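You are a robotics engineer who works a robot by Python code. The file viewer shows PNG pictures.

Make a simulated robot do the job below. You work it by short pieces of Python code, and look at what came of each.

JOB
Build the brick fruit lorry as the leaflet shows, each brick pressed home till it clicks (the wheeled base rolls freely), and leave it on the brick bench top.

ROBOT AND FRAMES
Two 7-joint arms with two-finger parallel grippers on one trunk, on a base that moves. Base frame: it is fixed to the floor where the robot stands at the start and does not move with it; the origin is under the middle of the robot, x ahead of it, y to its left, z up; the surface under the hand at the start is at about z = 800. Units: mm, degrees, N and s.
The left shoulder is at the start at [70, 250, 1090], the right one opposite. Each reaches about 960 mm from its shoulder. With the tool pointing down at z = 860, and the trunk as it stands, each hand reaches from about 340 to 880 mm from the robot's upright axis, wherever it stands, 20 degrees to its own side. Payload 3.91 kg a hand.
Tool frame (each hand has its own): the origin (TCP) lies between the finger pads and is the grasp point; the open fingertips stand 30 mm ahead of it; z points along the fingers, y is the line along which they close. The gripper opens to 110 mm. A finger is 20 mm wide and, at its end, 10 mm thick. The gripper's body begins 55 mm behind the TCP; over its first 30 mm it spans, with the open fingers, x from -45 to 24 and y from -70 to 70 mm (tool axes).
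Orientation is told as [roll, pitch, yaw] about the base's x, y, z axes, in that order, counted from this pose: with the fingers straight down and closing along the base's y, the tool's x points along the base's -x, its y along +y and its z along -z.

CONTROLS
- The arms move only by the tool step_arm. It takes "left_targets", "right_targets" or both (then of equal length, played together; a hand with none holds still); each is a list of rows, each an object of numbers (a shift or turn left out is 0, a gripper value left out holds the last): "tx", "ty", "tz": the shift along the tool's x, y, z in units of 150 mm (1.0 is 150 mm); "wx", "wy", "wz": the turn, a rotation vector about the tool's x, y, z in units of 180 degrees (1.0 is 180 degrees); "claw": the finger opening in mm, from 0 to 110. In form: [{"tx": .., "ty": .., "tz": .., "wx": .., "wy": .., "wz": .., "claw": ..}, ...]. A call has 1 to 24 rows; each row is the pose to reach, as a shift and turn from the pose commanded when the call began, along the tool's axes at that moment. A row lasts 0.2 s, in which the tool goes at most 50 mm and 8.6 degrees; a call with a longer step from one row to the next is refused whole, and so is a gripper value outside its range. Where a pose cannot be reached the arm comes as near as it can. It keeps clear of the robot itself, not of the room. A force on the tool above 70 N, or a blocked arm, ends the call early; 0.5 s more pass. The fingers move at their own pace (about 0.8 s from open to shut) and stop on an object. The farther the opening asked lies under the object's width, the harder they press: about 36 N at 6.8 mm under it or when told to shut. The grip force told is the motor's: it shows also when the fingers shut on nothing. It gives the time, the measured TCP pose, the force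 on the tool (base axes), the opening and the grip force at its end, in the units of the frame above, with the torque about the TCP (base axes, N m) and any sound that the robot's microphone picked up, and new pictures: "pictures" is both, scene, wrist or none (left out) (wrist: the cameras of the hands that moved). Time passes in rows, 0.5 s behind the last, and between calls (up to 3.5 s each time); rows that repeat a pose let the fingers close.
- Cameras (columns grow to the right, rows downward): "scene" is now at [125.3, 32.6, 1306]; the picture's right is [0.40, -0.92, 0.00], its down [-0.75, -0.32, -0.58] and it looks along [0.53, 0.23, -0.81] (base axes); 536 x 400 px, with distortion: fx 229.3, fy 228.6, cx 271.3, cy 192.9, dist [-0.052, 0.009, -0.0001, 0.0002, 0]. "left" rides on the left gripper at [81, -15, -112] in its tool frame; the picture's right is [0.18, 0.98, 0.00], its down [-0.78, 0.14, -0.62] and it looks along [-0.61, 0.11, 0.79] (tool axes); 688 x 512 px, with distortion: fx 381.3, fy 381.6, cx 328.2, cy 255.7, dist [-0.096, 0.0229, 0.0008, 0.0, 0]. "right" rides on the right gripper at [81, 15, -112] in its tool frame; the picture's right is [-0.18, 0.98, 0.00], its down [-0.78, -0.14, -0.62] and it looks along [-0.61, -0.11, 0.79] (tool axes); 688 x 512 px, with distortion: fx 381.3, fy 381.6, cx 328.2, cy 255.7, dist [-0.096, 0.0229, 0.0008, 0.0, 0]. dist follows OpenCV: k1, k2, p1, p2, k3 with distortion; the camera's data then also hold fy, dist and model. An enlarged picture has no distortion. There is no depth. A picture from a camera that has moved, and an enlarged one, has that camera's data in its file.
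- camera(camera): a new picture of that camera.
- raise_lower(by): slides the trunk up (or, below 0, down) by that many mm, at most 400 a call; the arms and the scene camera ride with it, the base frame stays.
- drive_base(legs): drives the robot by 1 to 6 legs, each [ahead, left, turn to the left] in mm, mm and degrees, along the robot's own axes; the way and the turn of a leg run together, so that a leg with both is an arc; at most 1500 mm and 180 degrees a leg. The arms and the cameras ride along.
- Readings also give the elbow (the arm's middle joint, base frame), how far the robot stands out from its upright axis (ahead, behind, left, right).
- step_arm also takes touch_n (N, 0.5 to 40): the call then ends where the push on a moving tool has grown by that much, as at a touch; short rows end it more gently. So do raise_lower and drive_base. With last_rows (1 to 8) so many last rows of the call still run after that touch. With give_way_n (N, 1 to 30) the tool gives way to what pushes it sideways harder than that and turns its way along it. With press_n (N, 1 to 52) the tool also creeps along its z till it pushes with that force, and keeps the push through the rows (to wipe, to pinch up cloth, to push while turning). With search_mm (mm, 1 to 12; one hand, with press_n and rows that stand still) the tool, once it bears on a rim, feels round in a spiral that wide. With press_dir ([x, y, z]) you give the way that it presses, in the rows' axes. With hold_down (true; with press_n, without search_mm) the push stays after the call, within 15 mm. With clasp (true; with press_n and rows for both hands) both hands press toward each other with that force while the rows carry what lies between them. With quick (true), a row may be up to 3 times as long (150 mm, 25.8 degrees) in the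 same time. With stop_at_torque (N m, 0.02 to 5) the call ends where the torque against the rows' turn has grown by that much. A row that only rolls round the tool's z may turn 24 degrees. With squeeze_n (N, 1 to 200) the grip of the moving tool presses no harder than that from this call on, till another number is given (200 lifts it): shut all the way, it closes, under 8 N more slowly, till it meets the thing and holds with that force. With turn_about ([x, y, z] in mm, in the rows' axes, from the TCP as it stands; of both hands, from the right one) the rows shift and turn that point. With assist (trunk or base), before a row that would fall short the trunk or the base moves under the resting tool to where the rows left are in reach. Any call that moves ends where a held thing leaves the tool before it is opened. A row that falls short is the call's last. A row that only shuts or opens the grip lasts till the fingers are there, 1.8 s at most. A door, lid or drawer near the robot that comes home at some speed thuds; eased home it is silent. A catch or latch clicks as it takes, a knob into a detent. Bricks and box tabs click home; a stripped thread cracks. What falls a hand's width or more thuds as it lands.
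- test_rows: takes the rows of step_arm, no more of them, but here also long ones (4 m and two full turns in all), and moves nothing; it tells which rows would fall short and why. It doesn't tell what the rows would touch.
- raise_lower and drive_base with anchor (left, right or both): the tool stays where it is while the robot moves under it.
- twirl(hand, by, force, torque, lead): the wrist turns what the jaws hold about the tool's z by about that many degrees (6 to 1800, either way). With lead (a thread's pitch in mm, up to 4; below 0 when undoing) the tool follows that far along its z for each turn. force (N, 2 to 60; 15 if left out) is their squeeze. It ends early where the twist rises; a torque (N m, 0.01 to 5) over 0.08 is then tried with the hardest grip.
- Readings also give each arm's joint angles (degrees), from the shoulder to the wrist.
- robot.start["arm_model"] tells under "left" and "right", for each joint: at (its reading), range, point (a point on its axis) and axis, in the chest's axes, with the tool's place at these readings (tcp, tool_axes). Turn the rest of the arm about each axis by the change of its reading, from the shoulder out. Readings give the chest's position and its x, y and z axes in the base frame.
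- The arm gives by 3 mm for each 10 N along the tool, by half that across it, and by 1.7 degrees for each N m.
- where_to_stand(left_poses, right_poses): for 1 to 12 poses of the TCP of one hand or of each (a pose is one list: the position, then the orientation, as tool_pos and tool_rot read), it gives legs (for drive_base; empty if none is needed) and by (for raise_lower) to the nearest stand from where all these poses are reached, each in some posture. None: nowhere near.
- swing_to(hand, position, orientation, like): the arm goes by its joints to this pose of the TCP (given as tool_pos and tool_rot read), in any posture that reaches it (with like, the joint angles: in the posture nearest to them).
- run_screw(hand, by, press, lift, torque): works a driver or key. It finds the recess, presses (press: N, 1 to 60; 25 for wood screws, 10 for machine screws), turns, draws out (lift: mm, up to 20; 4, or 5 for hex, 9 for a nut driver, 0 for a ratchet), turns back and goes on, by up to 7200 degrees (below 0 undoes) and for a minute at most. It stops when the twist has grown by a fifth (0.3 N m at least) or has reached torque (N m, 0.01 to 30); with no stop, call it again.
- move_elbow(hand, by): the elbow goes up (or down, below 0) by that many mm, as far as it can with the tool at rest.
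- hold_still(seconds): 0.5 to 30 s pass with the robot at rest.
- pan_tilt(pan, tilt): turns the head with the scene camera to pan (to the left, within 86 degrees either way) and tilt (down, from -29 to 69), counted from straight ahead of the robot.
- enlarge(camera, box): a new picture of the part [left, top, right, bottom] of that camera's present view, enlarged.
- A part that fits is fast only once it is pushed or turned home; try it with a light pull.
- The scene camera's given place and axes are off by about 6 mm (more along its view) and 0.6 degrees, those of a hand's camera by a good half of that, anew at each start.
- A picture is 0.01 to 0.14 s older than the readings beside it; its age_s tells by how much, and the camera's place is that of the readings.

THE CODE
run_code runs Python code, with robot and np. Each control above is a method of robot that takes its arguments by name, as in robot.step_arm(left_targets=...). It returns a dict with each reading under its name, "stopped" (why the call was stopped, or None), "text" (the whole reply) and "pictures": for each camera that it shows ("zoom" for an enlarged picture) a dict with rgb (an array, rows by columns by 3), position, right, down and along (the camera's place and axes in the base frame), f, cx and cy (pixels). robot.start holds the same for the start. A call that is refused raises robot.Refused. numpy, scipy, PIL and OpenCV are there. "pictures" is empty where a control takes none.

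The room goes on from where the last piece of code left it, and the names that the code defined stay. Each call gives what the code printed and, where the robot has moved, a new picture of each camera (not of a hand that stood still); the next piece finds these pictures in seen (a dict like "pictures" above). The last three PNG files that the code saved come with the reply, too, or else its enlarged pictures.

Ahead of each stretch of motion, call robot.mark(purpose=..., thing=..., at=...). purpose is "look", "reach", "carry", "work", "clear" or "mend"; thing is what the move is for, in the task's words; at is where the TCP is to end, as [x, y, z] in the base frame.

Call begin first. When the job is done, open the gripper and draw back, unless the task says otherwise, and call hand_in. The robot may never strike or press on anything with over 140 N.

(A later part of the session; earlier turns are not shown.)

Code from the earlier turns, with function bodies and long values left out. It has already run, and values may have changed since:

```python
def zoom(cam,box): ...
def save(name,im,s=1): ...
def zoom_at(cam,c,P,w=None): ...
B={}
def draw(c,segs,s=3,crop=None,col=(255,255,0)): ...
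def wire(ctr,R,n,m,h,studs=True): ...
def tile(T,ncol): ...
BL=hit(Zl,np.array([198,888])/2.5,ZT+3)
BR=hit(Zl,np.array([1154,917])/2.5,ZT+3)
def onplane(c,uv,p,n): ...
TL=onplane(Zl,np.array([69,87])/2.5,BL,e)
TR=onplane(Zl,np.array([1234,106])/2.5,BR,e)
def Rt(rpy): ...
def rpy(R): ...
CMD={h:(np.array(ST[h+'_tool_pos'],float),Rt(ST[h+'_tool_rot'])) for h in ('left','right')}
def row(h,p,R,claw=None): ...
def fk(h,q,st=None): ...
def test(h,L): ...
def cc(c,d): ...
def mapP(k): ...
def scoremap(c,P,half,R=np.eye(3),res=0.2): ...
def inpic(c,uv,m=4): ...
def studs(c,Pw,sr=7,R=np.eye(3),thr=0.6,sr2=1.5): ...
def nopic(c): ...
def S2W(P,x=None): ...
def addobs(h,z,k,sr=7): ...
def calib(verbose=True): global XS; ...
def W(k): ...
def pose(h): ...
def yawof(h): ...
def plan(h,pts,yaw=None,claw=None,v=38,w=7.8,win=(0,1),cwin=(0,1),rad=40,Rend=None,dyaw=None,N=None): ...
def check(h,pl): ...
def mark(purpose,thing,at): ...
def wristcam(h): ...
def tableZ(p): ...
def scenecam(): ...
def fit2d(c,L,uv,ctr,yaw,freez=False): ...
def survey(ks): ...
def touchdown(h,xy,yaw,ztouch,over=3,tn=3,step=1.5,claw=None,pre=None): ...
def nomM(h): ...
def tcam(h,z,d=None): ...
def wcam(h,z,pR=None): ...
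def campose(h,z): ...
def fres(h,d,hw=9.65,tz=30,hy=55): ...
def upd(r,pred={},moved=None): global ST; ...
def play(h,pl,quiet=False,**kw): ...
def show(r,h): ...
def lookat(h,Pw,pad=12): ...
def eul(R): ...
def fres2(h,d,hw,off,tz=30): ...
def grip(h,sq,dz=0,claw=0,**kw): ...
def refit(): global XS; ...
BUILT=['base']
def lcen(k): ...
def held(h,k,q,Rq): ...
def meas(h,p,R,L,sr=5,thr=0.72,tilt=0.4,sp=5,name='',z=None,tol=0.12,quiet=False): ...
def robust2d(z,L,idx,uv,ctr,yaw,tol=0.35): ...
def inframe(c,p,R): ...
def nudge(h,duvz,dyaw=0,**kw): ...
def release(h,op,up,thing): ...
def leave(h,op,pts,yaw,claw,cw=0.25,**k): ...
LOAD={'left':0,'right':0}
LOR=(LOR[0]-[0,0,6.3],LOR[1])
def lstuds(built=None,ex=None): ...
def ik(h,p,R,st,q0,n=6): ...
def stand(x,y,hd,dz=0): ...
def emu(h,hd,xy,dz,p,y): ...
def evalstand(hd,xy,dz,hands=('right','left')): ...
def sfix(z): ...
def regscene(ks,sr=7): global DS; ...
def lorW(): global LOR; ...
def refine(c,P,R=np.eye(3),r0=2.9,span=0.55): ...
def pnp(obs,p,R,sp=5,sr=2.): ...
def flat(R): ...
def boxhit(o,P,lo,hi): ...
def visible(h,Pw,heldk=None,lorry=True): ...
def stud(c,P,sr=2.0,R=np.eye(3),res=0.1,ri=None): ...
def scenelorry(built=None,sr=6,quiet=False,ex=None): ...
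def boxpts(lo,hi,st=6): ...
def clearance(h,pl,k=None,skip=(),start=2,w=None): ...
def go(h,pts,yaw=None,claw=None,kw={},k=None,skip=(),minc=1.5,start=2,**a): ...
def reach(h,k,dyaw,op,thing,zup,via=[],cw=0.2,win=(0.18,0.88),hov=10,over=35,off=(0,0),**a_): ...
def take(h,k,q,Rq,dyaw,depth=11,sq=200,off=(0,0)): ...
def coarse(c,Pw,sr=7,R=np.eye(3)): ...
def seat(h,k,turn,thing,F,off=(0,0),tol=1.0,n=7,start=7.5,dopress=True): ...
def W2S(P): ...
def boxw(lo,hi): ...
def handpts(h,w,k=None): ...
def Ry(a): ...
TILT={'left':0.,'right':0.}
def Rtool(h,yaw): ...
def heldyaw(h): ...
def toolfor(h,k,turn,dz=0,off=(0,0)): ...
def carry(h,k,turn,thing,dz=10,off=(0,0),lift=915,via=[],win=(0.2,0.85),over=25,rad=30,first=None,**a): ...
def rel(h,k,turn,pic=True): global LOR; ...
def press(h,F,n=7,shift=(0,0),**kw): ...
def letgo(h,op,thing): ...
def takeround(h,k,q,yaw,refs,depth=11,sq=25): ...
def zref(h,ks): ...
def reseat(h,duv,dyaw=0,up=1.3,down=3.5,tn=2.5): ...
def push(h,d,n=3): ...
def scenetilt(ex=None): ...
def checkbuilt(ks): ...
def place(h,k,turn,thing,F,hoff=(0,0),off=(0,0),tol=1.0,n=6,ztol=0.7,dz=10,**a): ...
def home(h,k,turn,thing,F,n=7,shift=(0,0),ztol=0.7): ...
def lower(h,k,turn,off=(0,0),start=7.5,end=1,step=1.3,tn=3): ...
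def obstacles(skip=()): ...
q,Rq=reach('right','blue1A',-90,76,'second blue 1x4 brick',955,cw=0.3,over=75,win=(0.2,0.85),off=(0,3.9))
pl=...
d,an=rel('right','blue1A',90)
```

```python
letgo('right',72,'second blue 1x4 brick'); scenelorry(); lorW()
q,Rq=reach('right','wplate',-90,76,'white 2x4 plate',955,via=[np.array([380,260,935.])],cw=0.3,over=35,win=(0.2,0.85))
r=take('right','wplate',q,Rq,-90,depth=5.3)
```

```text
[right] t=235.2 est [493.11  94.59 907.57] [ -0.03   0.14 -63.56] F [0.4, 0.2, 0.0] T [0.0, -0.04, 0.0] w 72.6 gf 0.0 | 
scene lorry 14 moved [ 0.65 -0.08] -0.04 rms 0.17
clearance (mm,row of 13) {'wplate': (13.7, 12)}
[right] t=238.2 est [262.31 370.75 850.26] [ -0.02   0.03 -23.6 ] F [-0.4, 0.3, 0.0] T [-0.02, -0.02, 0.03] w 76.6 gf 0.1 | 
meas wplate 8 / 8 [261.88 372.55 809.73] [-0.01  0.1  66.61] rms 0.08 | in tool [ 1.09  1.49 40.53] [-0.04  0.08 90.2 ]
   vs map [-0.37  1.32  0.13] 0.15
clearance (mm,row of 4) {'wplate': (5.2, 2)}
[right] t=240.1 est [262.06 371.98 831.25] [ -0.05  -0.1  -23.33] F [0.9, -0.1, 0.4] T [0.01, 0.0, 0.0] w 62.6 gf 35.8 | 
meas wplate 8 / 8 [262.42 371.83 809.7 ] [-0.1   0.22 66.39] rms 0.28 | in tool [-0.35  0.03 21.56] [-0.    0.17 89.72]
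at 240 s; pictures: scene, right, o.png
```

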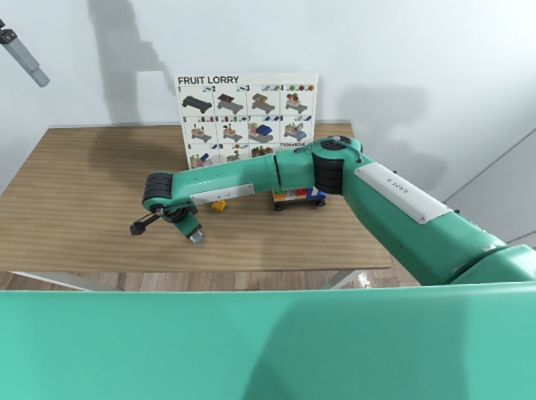

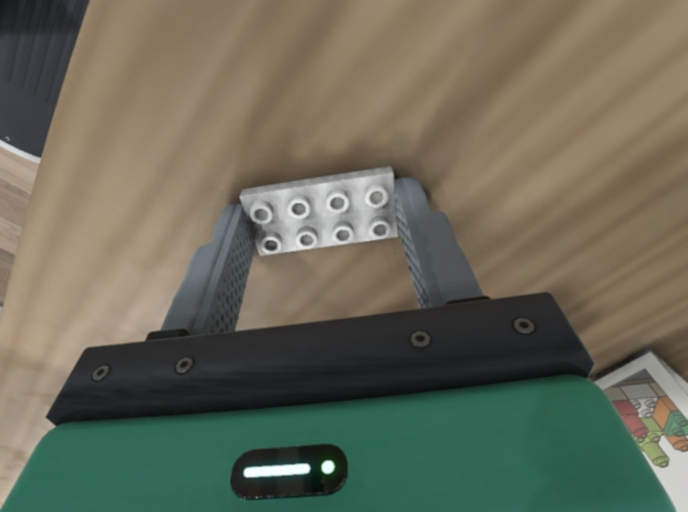

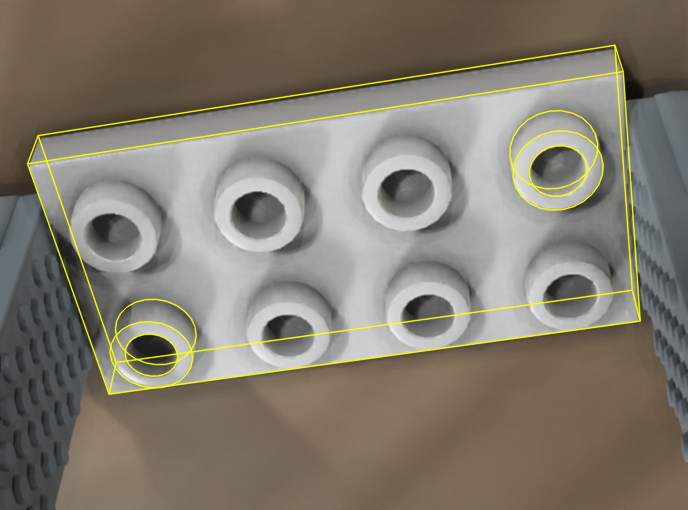

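```python
ok=place('right','wplate',90,'white 2x4 plate',32,n=7,lift=885,via=[np.array([400,230,952.])],over=20,rad=22,win=(0.15,0.8))
```

```text
place rot [  0.    0.  -63.4]
clearance (mm,row of 14) {'blue1A': (5.4, 13), 'window': (5.4, 13)}
[right] t=243.5 est [498.35  84.06 930.6 ] [  0.07  -0.04 -63.36] F [-0.9, -0.6, -0.3] T [-0.02, 0.03, 0.01] w 62.6 gf 35.6 | 
meas wplate 8 / 8 [498.68  83.58 908.93] [ 0.    0.03 26.34] rms 0.09 | in tool [-0.56  0.06 21.67] [ 0.04  0.1  89.7 ]
meas lorry 9 / 15 [484.07 112.67 834.88] [ -0.34   0.27 -63.67] rms 0.3 | in tool [32.04 -0.06 95.7 ] [-0.41  0.3  -0.31]
scene lorry 17 moved [0.18 0.08] 0.03 rms 0.15
   hand only [ 0.2  -0.25 10.2 ] scene sees 3 diff [-0.05  0.17]
>> wplate off its place (u,v,z) [ 0.13 -0.23 10.32] angles [ 0.28 -0.23 -0.01]
[right] t=245.4 est [498.61  84.26 924.65] [  0.08  -0.04 -63.35] F [-0.5, 0.2, -1.0] T [0.02, 0.0, 0.05] w 62.6 gf 36.3 | stopped in row 7 (right hand): the force on the tool changed by as much as was asked; the commanded pose now lies on the row's line, as far along as the tool got
meas wplate 8 / 8 [498.94  83.8  903.01] [ 0.01  0.02 26.36] rms 0.14 | in tool [-0.54  0.06 21.64] [ 0.05  0.1  89.71]
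meas lorry 8 / 15 [484.15 112.82 836.16] [ -0.31   0.25 -63.73] rms 0.32 | in tool [32.07 -0.24 88.47] [-0.39  0.29 -0.38]
scene lorry 19 moved [0.18 0.06] 0.03 rms 0.18
   hand only [0.28 0.06 2.99] scene sees 3 diff [-0.04  0.21]
>> wplate off its place (u,v,z) [0.19 0.08 3.13] angles [ 0.28 -0.19  0.07]
[right] t=247.1 est [498.25  84.91 920.59] [  0.2   -0.02 -63.34] F [-2.7, -2.1, 31.6] T [-0.11, 0.15, -0.04] w 62.6 gf 36.0 | heard: click
meas wplate 8 / 8 [498.64  84.5  899.21] [-0.04  0.1  26.5 ] rms 0.22 | in tool [-0.53  0.09 21.38] [-0.02  0.3  89.83]
meas lorry 8 / 15 [483.68 113.02 835.42] [ -0.61  -0.01 -63.73] rms 0.33 | in tool [31.69 -0.7  85.15] [-0.81  0.01 -0.39]
scene lorry 18 moved [-2.13 -0.24] -0.05 rms 0.18
   hand only [ 0.2   0.12 -0.22] scene sees 3 diff [-0.09  0.21]
>> wplate off its place (u,v,z) [ 0.12  0.13 -0.08] angles [ 0.44 -0.01  0.2 ]
HOME
at 247 s; pictures: scene, right, o.png
```

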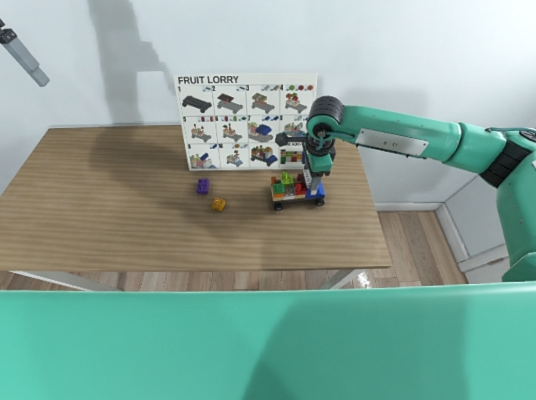

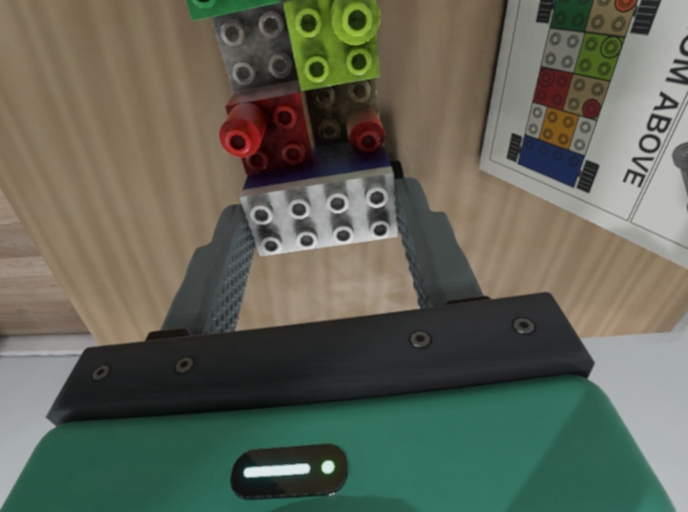

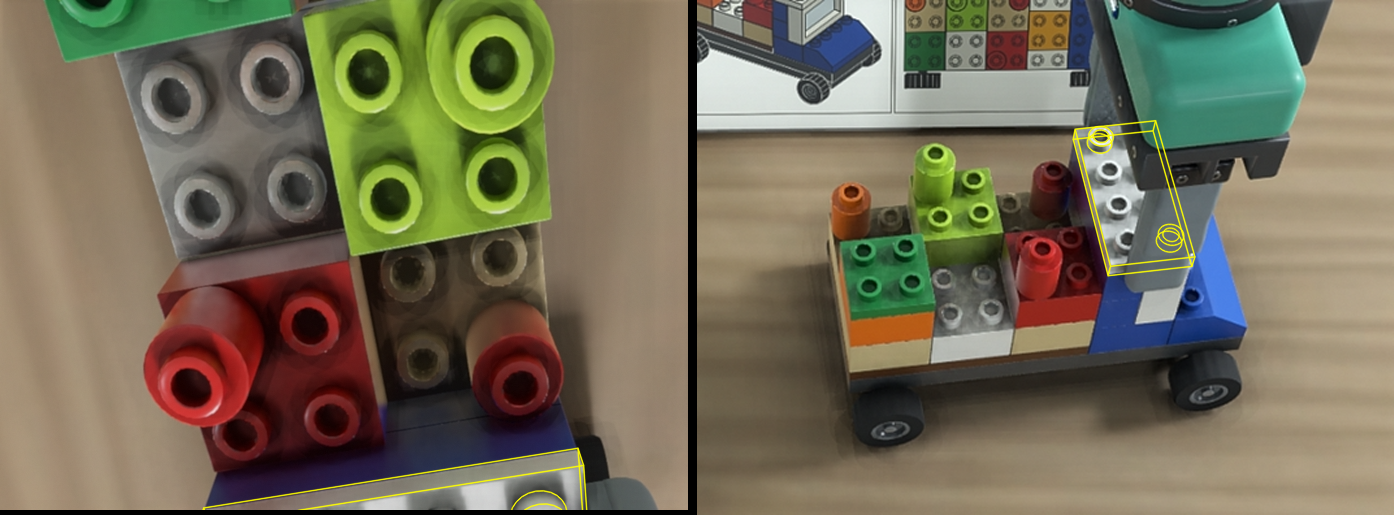

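```python
letgo('right',72,'white 2x4 plate'); scenelorry(); lorW()
q,Rq=reach('right','amber',0,44,'amber 2x2 brick',958,via=[np.array([420,240,945.])],cw=0.35,over=45,win=(0.2,0.85))
r=take('right','amber',q,Rq,0,depth=11)
```

```text
[right] t=248.3 est [498.17  84.95 919.36] [  0.06   0.   -63.32] F [-1.5, -0.1, -0.3] T [0.02, -0.01, 0.0] w 71.7 gf 0.1 | 
scene lorry 20 moved [2.54 0.27] 0.02 rms 0.14
clearance (mm,row of 11) {'amber': (13.7, 10)}
[right] t=251.0 est [368.57 334.42 863.5 ] [ -0.04  -0.01 -89.39] F [0.1, -0.9, 0.6] T [0.02, 0.01, -0.02] w 43.8 gf 0.1 | 
meas amber 4 / 4 [367.69 335.78 821.7 ] [ -0.02  -0.01 -89.34] rms 0.08 | in tool [ 1.37 -0.84 41.8 ] [0.01 0.   0.05]
   vs map [-1.01  1.19 -0.57] 0.05
clearance (mm,row of 4) {'amber': (4.9, 3)}
[right] t=252.5 est [367.3  336.09 837.38] [ -0.08  -0.04 -89.37] F [0.6, -0.1, 0.5] T [-0.02, 0.0, 0.0] w 30.5 gf 35.8 | 
meas amber 4 / 4 [367.46 335.88 823.13] [  0.05  -0.12 -89.09] rms 0.34 | in tool [-0.2   0.17 14.24] [ 0.13 -0.08  0.28]
at 253 s; pictures: scene, right, o.png
```

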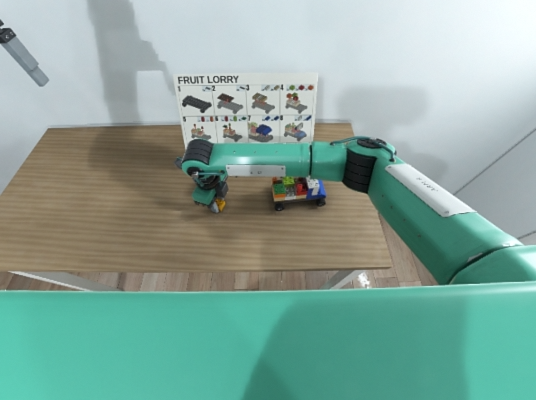

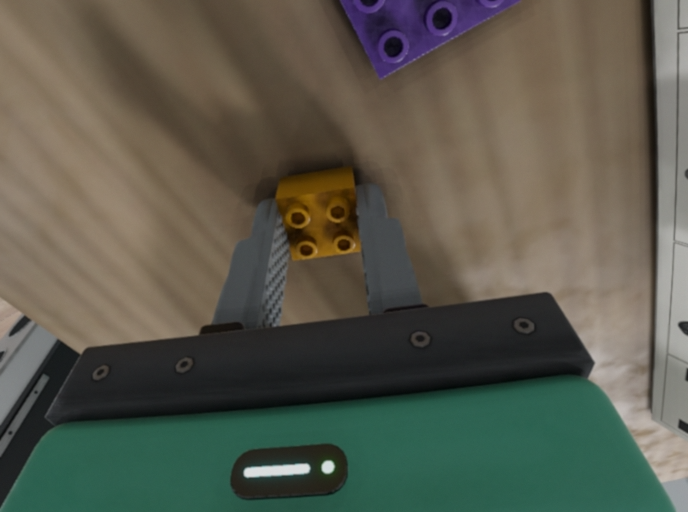

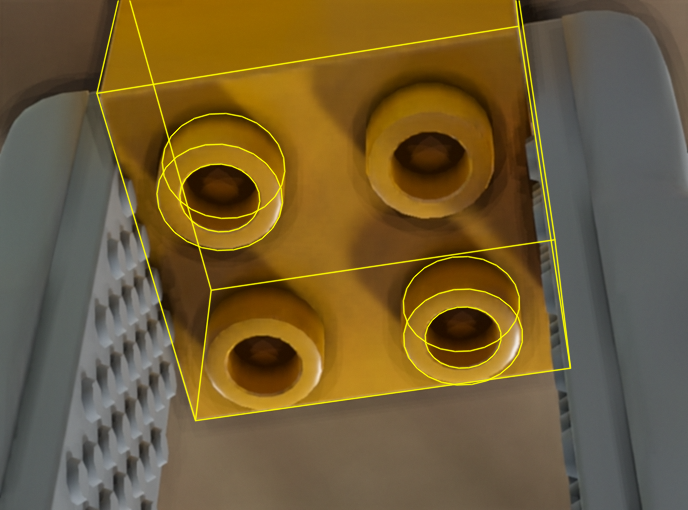

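```python
ok=place('right','amber',0,'amber 2x2 brick',20,n=7,lift=890,via=[np.array([430,230,962.])],over=20,rad=22,win=(0.15,0.8))
```

```text
place rot [  0.    0.  -63.9]
clearance (mm,row of 12) {'wplate': (5.4, 11), 'blue1A': (11.8, 11), 'window': (11.9, 11)}
[right] t=255.5 est [499.55  82.4  941.88] [  0.01  -0.05 -63.9 ] F [0.4, 0.7, -0.3] T [-0.05, 0.03, -0.01] w 30.5 gf 36.5 | 
meas amber 4 / 4 [499.89  81.92 927.28] [ -0.02  -0.08 -63.97] rms 0.22 | in tool [-0.57  0.09 14.6 ] [-0.03 -0.03 -0.08]
meas lorry 12 / 18 [483.62 112.76 836.05] [ -0.39   0.2  -63.57] rms 0.25 | in tool [ 34.36  -0.98 105.8 ] [-0.4   0.25  0.33]
scene lorry 19 moved [-0.12 -0.2 ] 0.0 rms 0.18
   hand only [2.54 0.23 8.15] scene sees 1 diff [-0.11  0.39]
>> amber off its place (u,v,z) [2.35 0.27 8.43] angles [ 0.36 -0.26 -0.42]
[right] t=257.4 est [498.89  83.78 937.42] [ -0.     0.12 -63.46] F [-0.1, -0.7, 0.7] T [0.03, -0.02, 0.02] w 30.5 gf 36.0 | stopped in row 7 (right hand): the force on the tool changed by as much as was asked; the commanded pose now lies on the row's line, as far along as the tool got
meas amber 4 / 4 [499.23  83.26 922.7 ] [ -0.05   0.09 -63.57] rms 0.21 | in tool [-0.64  0.08 14.72] [-0.05 -0.04 -0.11]
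meas lorry 11 / 16 [483.63 111.5  835.21] [ -0.46  -0.22 -63.73] rms 0.36 | in tool [ 31.41  -1.26 102.28] [-0.45 -0.34 -0.27]
scene lorry 21 moved [0.27 0.22] 0.02 rms 0.18
   hand only [0.56 0.8  4.18] scene sees 1 diff [-0.17  0.17]
>> amber off its place (u,v,z) [0.46 0.82 4.32] angles [0.39 0.29 0.18]
[right] t=259.0 est [499.3   83.96 937.59] [ -0.07   0.17 -63.46] F [-1.1, -0.8, 19.7] T [-0.26, 0.2, -0.02] w 30.5 gf 36.0 | 
meas amber 4 / 4 [499.62  83.44 922.84] [ -0.1    0.12 -63.54] rms 0.2 | in tool [-0.65  0.08 14.74] [-0.03 -0.04 -0.08]
meas lorry 11 / 16 [484.25 112.06 835.93] [ -0.16  -0.   -63.71] rms 0.36 | in tool [ 31.57  -0.78 101.75] [-0.09 -0.17 -0.25]
scene lorry 18 moved [-0.34 -0.23] 0.0 rms 0.21
   hand only [0.47 0.87 3.72] scene sees 1 diff [-0.03  0.34]
>> amber off its place (u,v,z) [0.33 0.9  3.93] angles [0.05 0.14 0.16]
NOT HOME
at 259 s; pictures: scene, right, o.png
```

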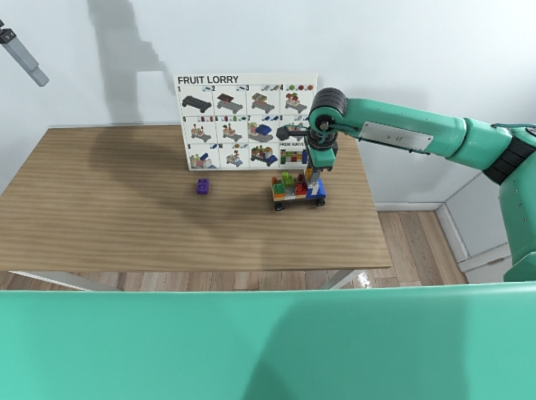

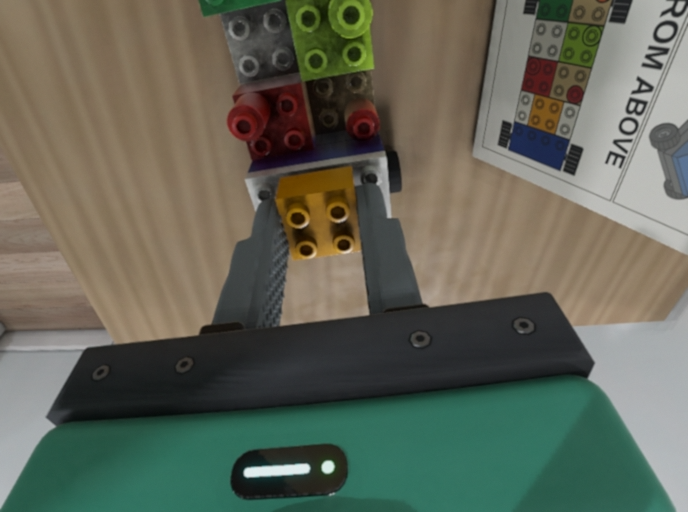

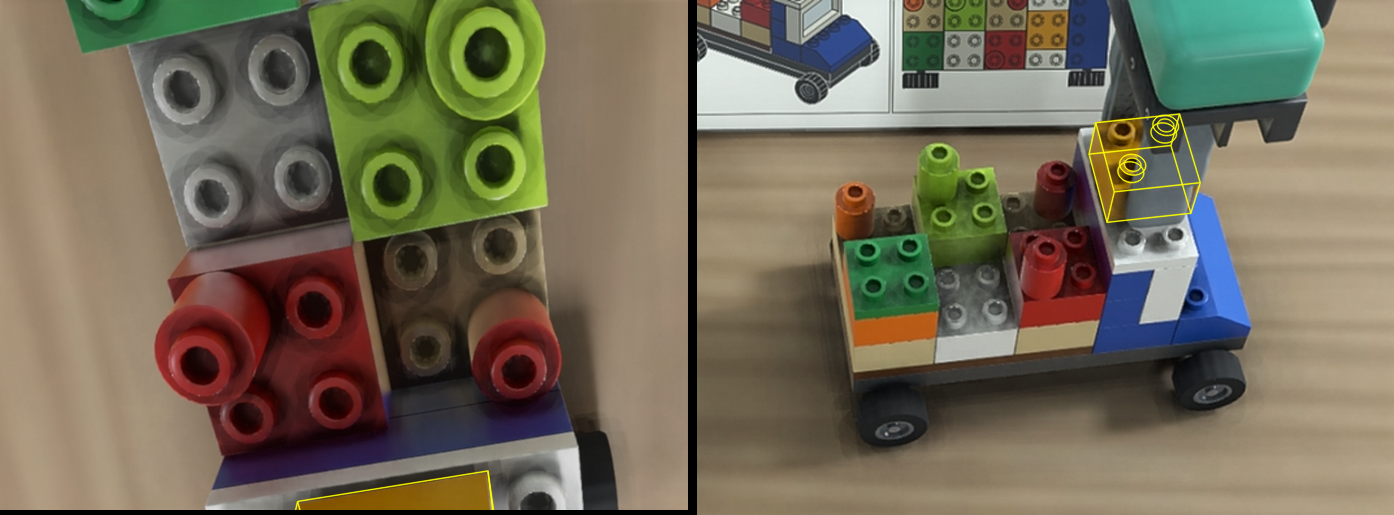

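```python
h='right'; p,R=CMD[h]; mark('mend','amber 2x2 brick',toolfor(h,'amber',0)[0]); s=flat(LOR[1])@np.array([-0.35,-0.85,0]); up=0.42*LOAD[h]
r=robot.step_arm(right_targets=[row(h,p+[0,0,up*0.7],R),row(h,p+[0,0,up+1.3],R),row(h,p+s+[0,0,up+1.5],R)]); upd(r,{h:(p+s+[0,0,1.5],R,True)}); show(r,h); LOAD[h]=0
d,an=rel(h,'amber',0)
r=lower(h,'amber',0,start=min(d[2]-0.5,5.5),step=1.0,tn=2.5)
d,an=rel(h,'amber',0)
if np.linalg.norm(d[:2])<0.7 and d[2]<4.3: ok=home(h,'amber',0,'amber 2x2 brick',20,7)
```

```text
[right] t=259.9 est [498.48  83.77 939.04] [ -0.02   0.25 -63.47] F [0.2, -0.2, -0.9] T [-0.01, 0.0, -0.01] w 30.5 gf 36.3 | 
meas amber 4 / 4 [498.8   83.33 924.36] [ -0.06   0.21 -63.57] rms 0.21 | in tool [-0.61  0.1  14.68] [-0.04 -0.04 -0.1 ]
meas lorry 10 / 16 [484.29 112.07 835.4 ] [ -0.54  -0.12 -63.74] rms 0.33 | in tool [ 31.19  -0.   103.78] [-0.51 -0.38 -0.27]
scene lorry 18 moved [0.08 0.06] -0.05 rms 0.18
   hand only [ 0.38 -0.54  5.69] scene sees 1 diff [-0.09  0.04]
>> amber off its place (u,v,z) [ 0.36 -0.54  5.72] angles [0.46 0.32 0.19]
[right] t=261.3 est [498.74  84.18 936.89] [ -0.04  -0.04 -63.59] F [0.0, 0.2, -0.2] T [-0.05, 0.02, 0.0] w 30.5 gf 35.8 | stopped in row 5 (right hand): the force on the tool changed by as much as was asked; the commanded pose now lies on the row's line, as far along as the tool got
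meas amber 4 / 4 [499.09  83.65 922.2 ] [ -0.08  -0.08 -63.68] rms 0.2 | in tool [-0.62  0.09 14.69] [-0.04 -0.05 -0.1 ]
meas lorry 10 / 16 [484.61 112.04 834.83] [ -0.41   0.14 -63.84] rms 0.3 | in tool [ 31.3   -0.19 102.04] [-0.37  0.17 -0.25]
scene lorry 20 moved [0.25 0.18] 0.06 rms 0.19
   hand only [-0.34 -0.14  4.24] scene sees 1 diff [-0.09  0.13]
>> amber off its place (u,v,z) [-0.42 -0.13  4.35] angles [ 0.32 -0.23  0.16]
at 261 s; pictures: scene, o.png
```

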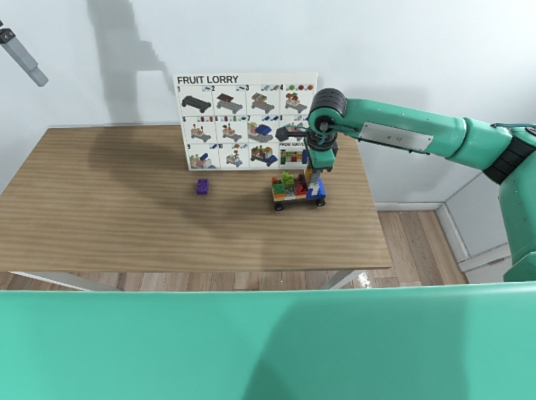

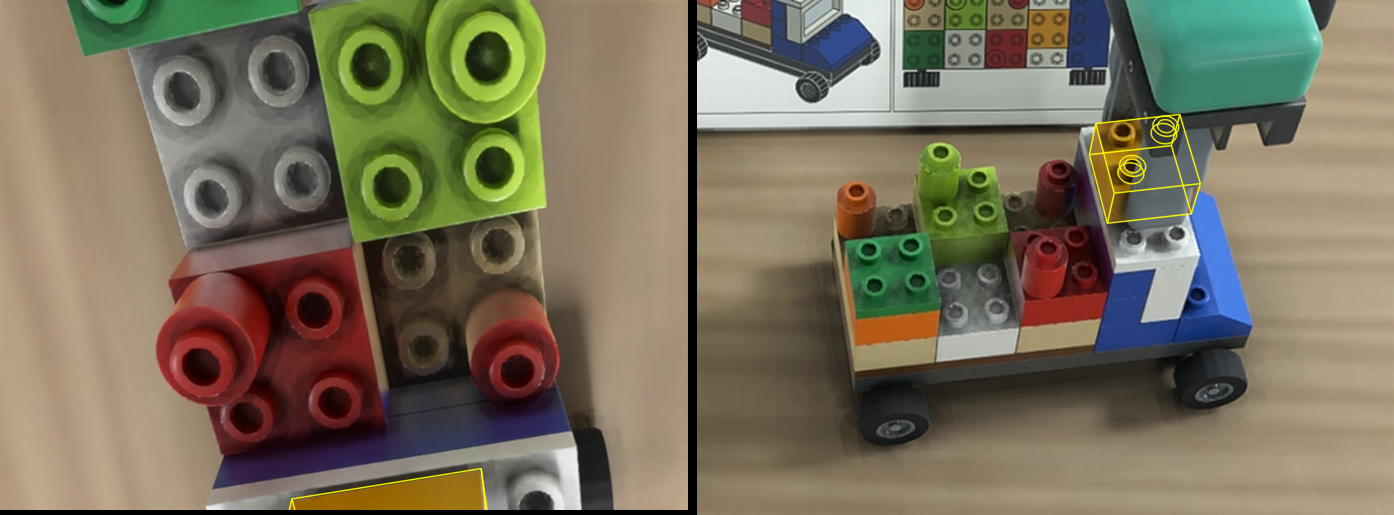

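```python
ok=home('right','amber',0,'amber 2x2 brick',21,7)
```

```text
[right] t=263.0 est [498.63  84.56 933.41] [ -0.03  -0.05 -63.52] F [-2.6, -0.2, 20.3] T [-0.07, 0.12, -0.02] w 30.5 gf 36.0 | heard: click
meas amber 4 / 4 [498.98  84.02 918.7 ] [ -0.07  -0.1  -63.62] rms 0.23 | in tool [-0.62  0.08 14.7 ] [-0.04 -0.04 -0.1 ]
meas lorry 9 / 15 [484.24 113.   835.95] [ -0.11   0.16 -63.67] rms 0.28 | in tool [31.97 -0.15 97.43] [-0.08  0.22 -0.15]
scene lorry 19 moved [-2.12 -0.45] 0.07 rms 0.18
   hand only [ 0.28  0.21 -0.35] scene sees 1 diff [-0.11  0.14]
>> amber off its place (u,v,z) [ 0.18  0.23 -0.21] angles [ 0.02 -0.27  0.05]
HOME
at 263 s; pictures: scene, right, o.png
```

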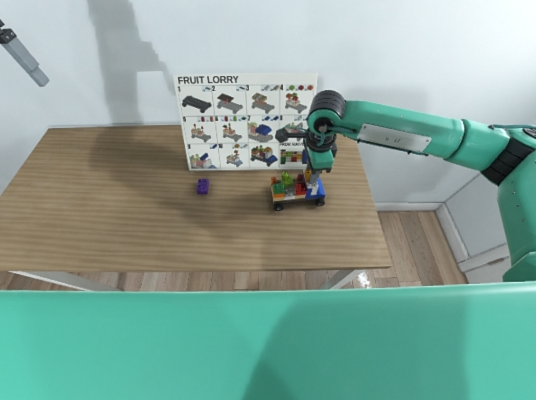

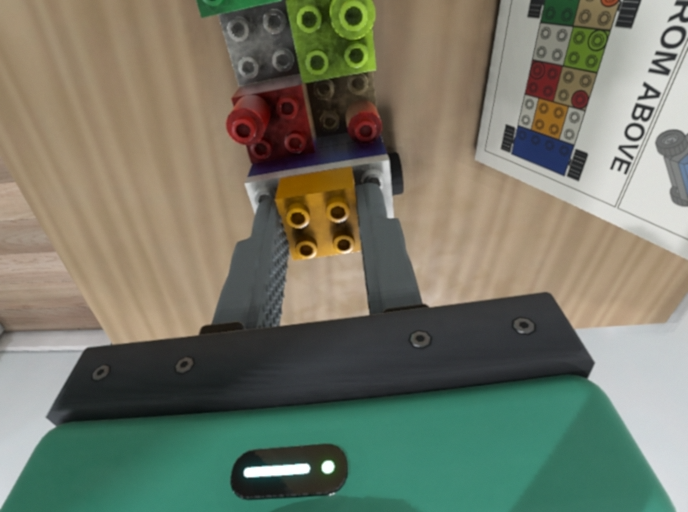

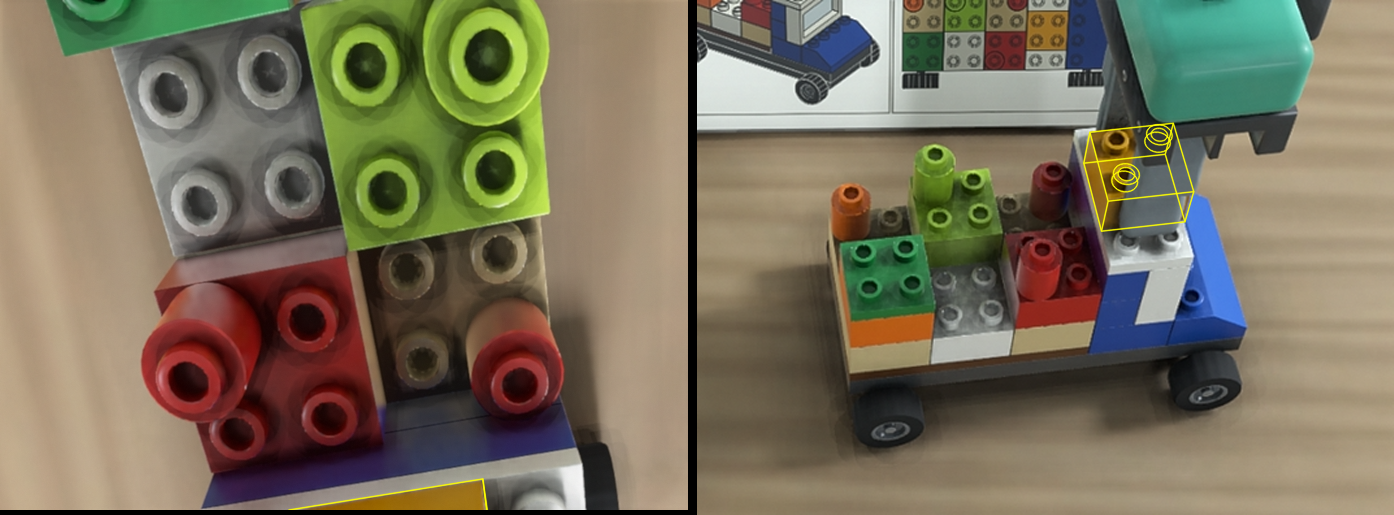

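```python
letgo('right',42,'amber 2x2 brick'); p0=CMD['right'][0]; end=np.array([545.,-60,1040])
mark('clear','fruit lorry',end)
r=go('right',[p0+[0,0,65],end],-63.5,110,cwin=(0.25,1))
scenelorry(); checkbuilt(BUILT); scenetilt(); survey(['purple']); print(len(BUILT)-1,'bricks',BUILT)
sc=scenecam(); z=zoom_at('scene',sfix(sc),B['base']['c']+[0,0,30]); save('a.png',z['rgb'],2.5)
z=sfix(zoom('scene',[165,60,345,215])); save('o.png',draw(z,[np.array([BL,BR,TR,TL,BL])],2))
```

```text
[right] t=263.9 est [498.47  84.4  932.16] [ -0.06  -0.07 -63.48] F [0.6, 0.3, -0.2] T [0.01, -0.01, 0.0] w 42.7 gf 0.2 | 
clearance (mm,row of 8) {}
[right] t=266.0 est [ 545.01  -60.14 1039.67] [  0.    -0.04 -63.55] F [0.3, 0.1, 0.0] T [0.01, -0.03, 0.01] w 110.0 gf 0.1 | 
scene lorry 23 moved [ 1.34 -0.  ] 0.01 rms 0.17
tanA 1 / 3 [-0.01  0.12]
white 2 / 4 [-0.06 -0.08]
tanB 1 / 3 [-0.06  0.15]
lime 3 / 3 [-0.04  0.09]
red 2 / 3 [-0.09 -0.05]
redrB 1 / 1 [-0.04  0.22]
oranger 1 / 1 [-0.17  0.07]
redrA 1 / 1 [-0.03 -0.16]
limer 1 / 1 [-0.02  0.12]
green 4 / 4 [ 0.   -0.01]
slope 1 / 4 [ 0.11 -0.11]
wplate 2 / 4 [ 0.12 -0.07]
amber 4 / 4 [ 0.09 -0.  ]
scene 6dof 25 [ 0.38  0.6  -0.54] [ 0.22 -0.18 -0.11] 0.7
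purple 6 d [-0.08 -0.02] -0.1 rms 0.07
20 bricks ['base', 'brownB', 'brownA', 'tanA', 'white', 'tanB', 'orange', 'lime', 'red', 'redrB', 'oranger', 'redrA', 'limer', 'green', 'blue', 'slope', 'blue1B', 'window', 'blue1A', 'wplate', 'amber']
at 266 s; pictures: scene, right, a.png, o.png
```

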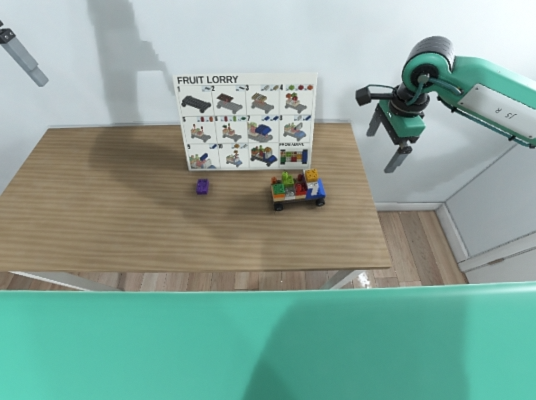

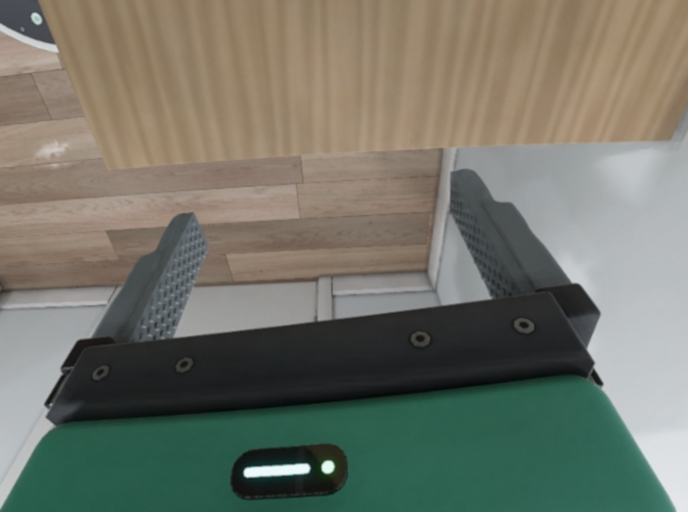

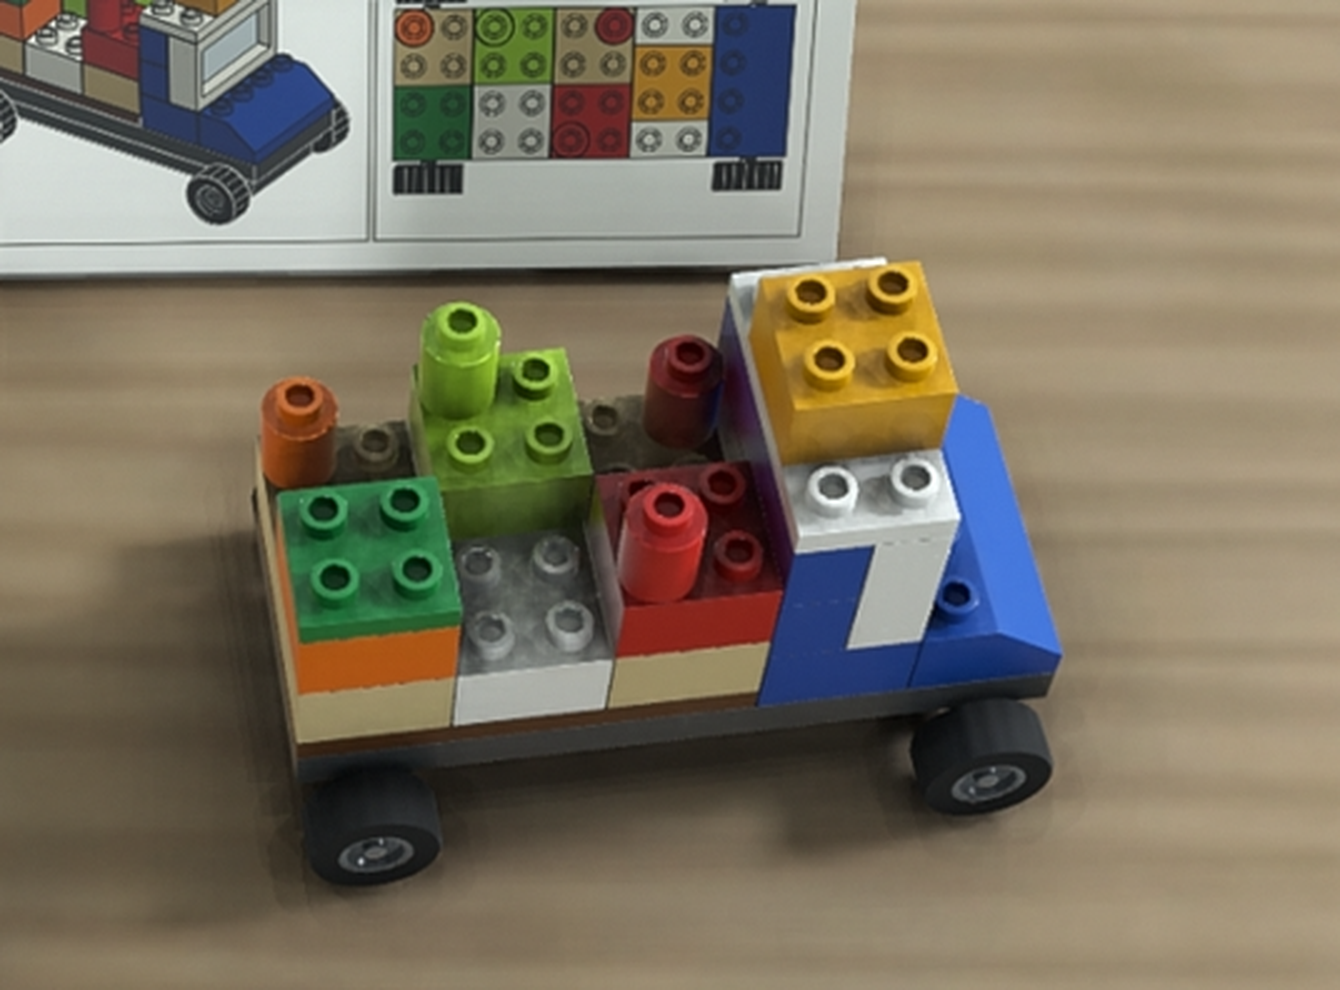

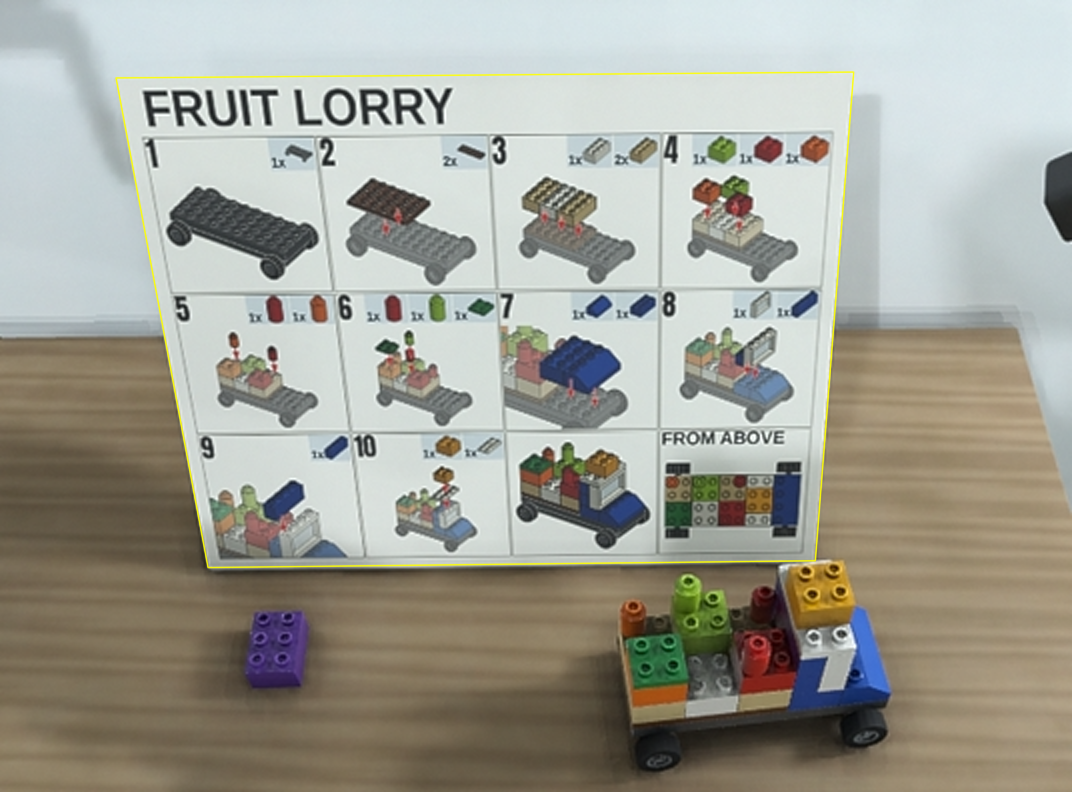

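Request:
hand_in()

```text
Handed in.
```

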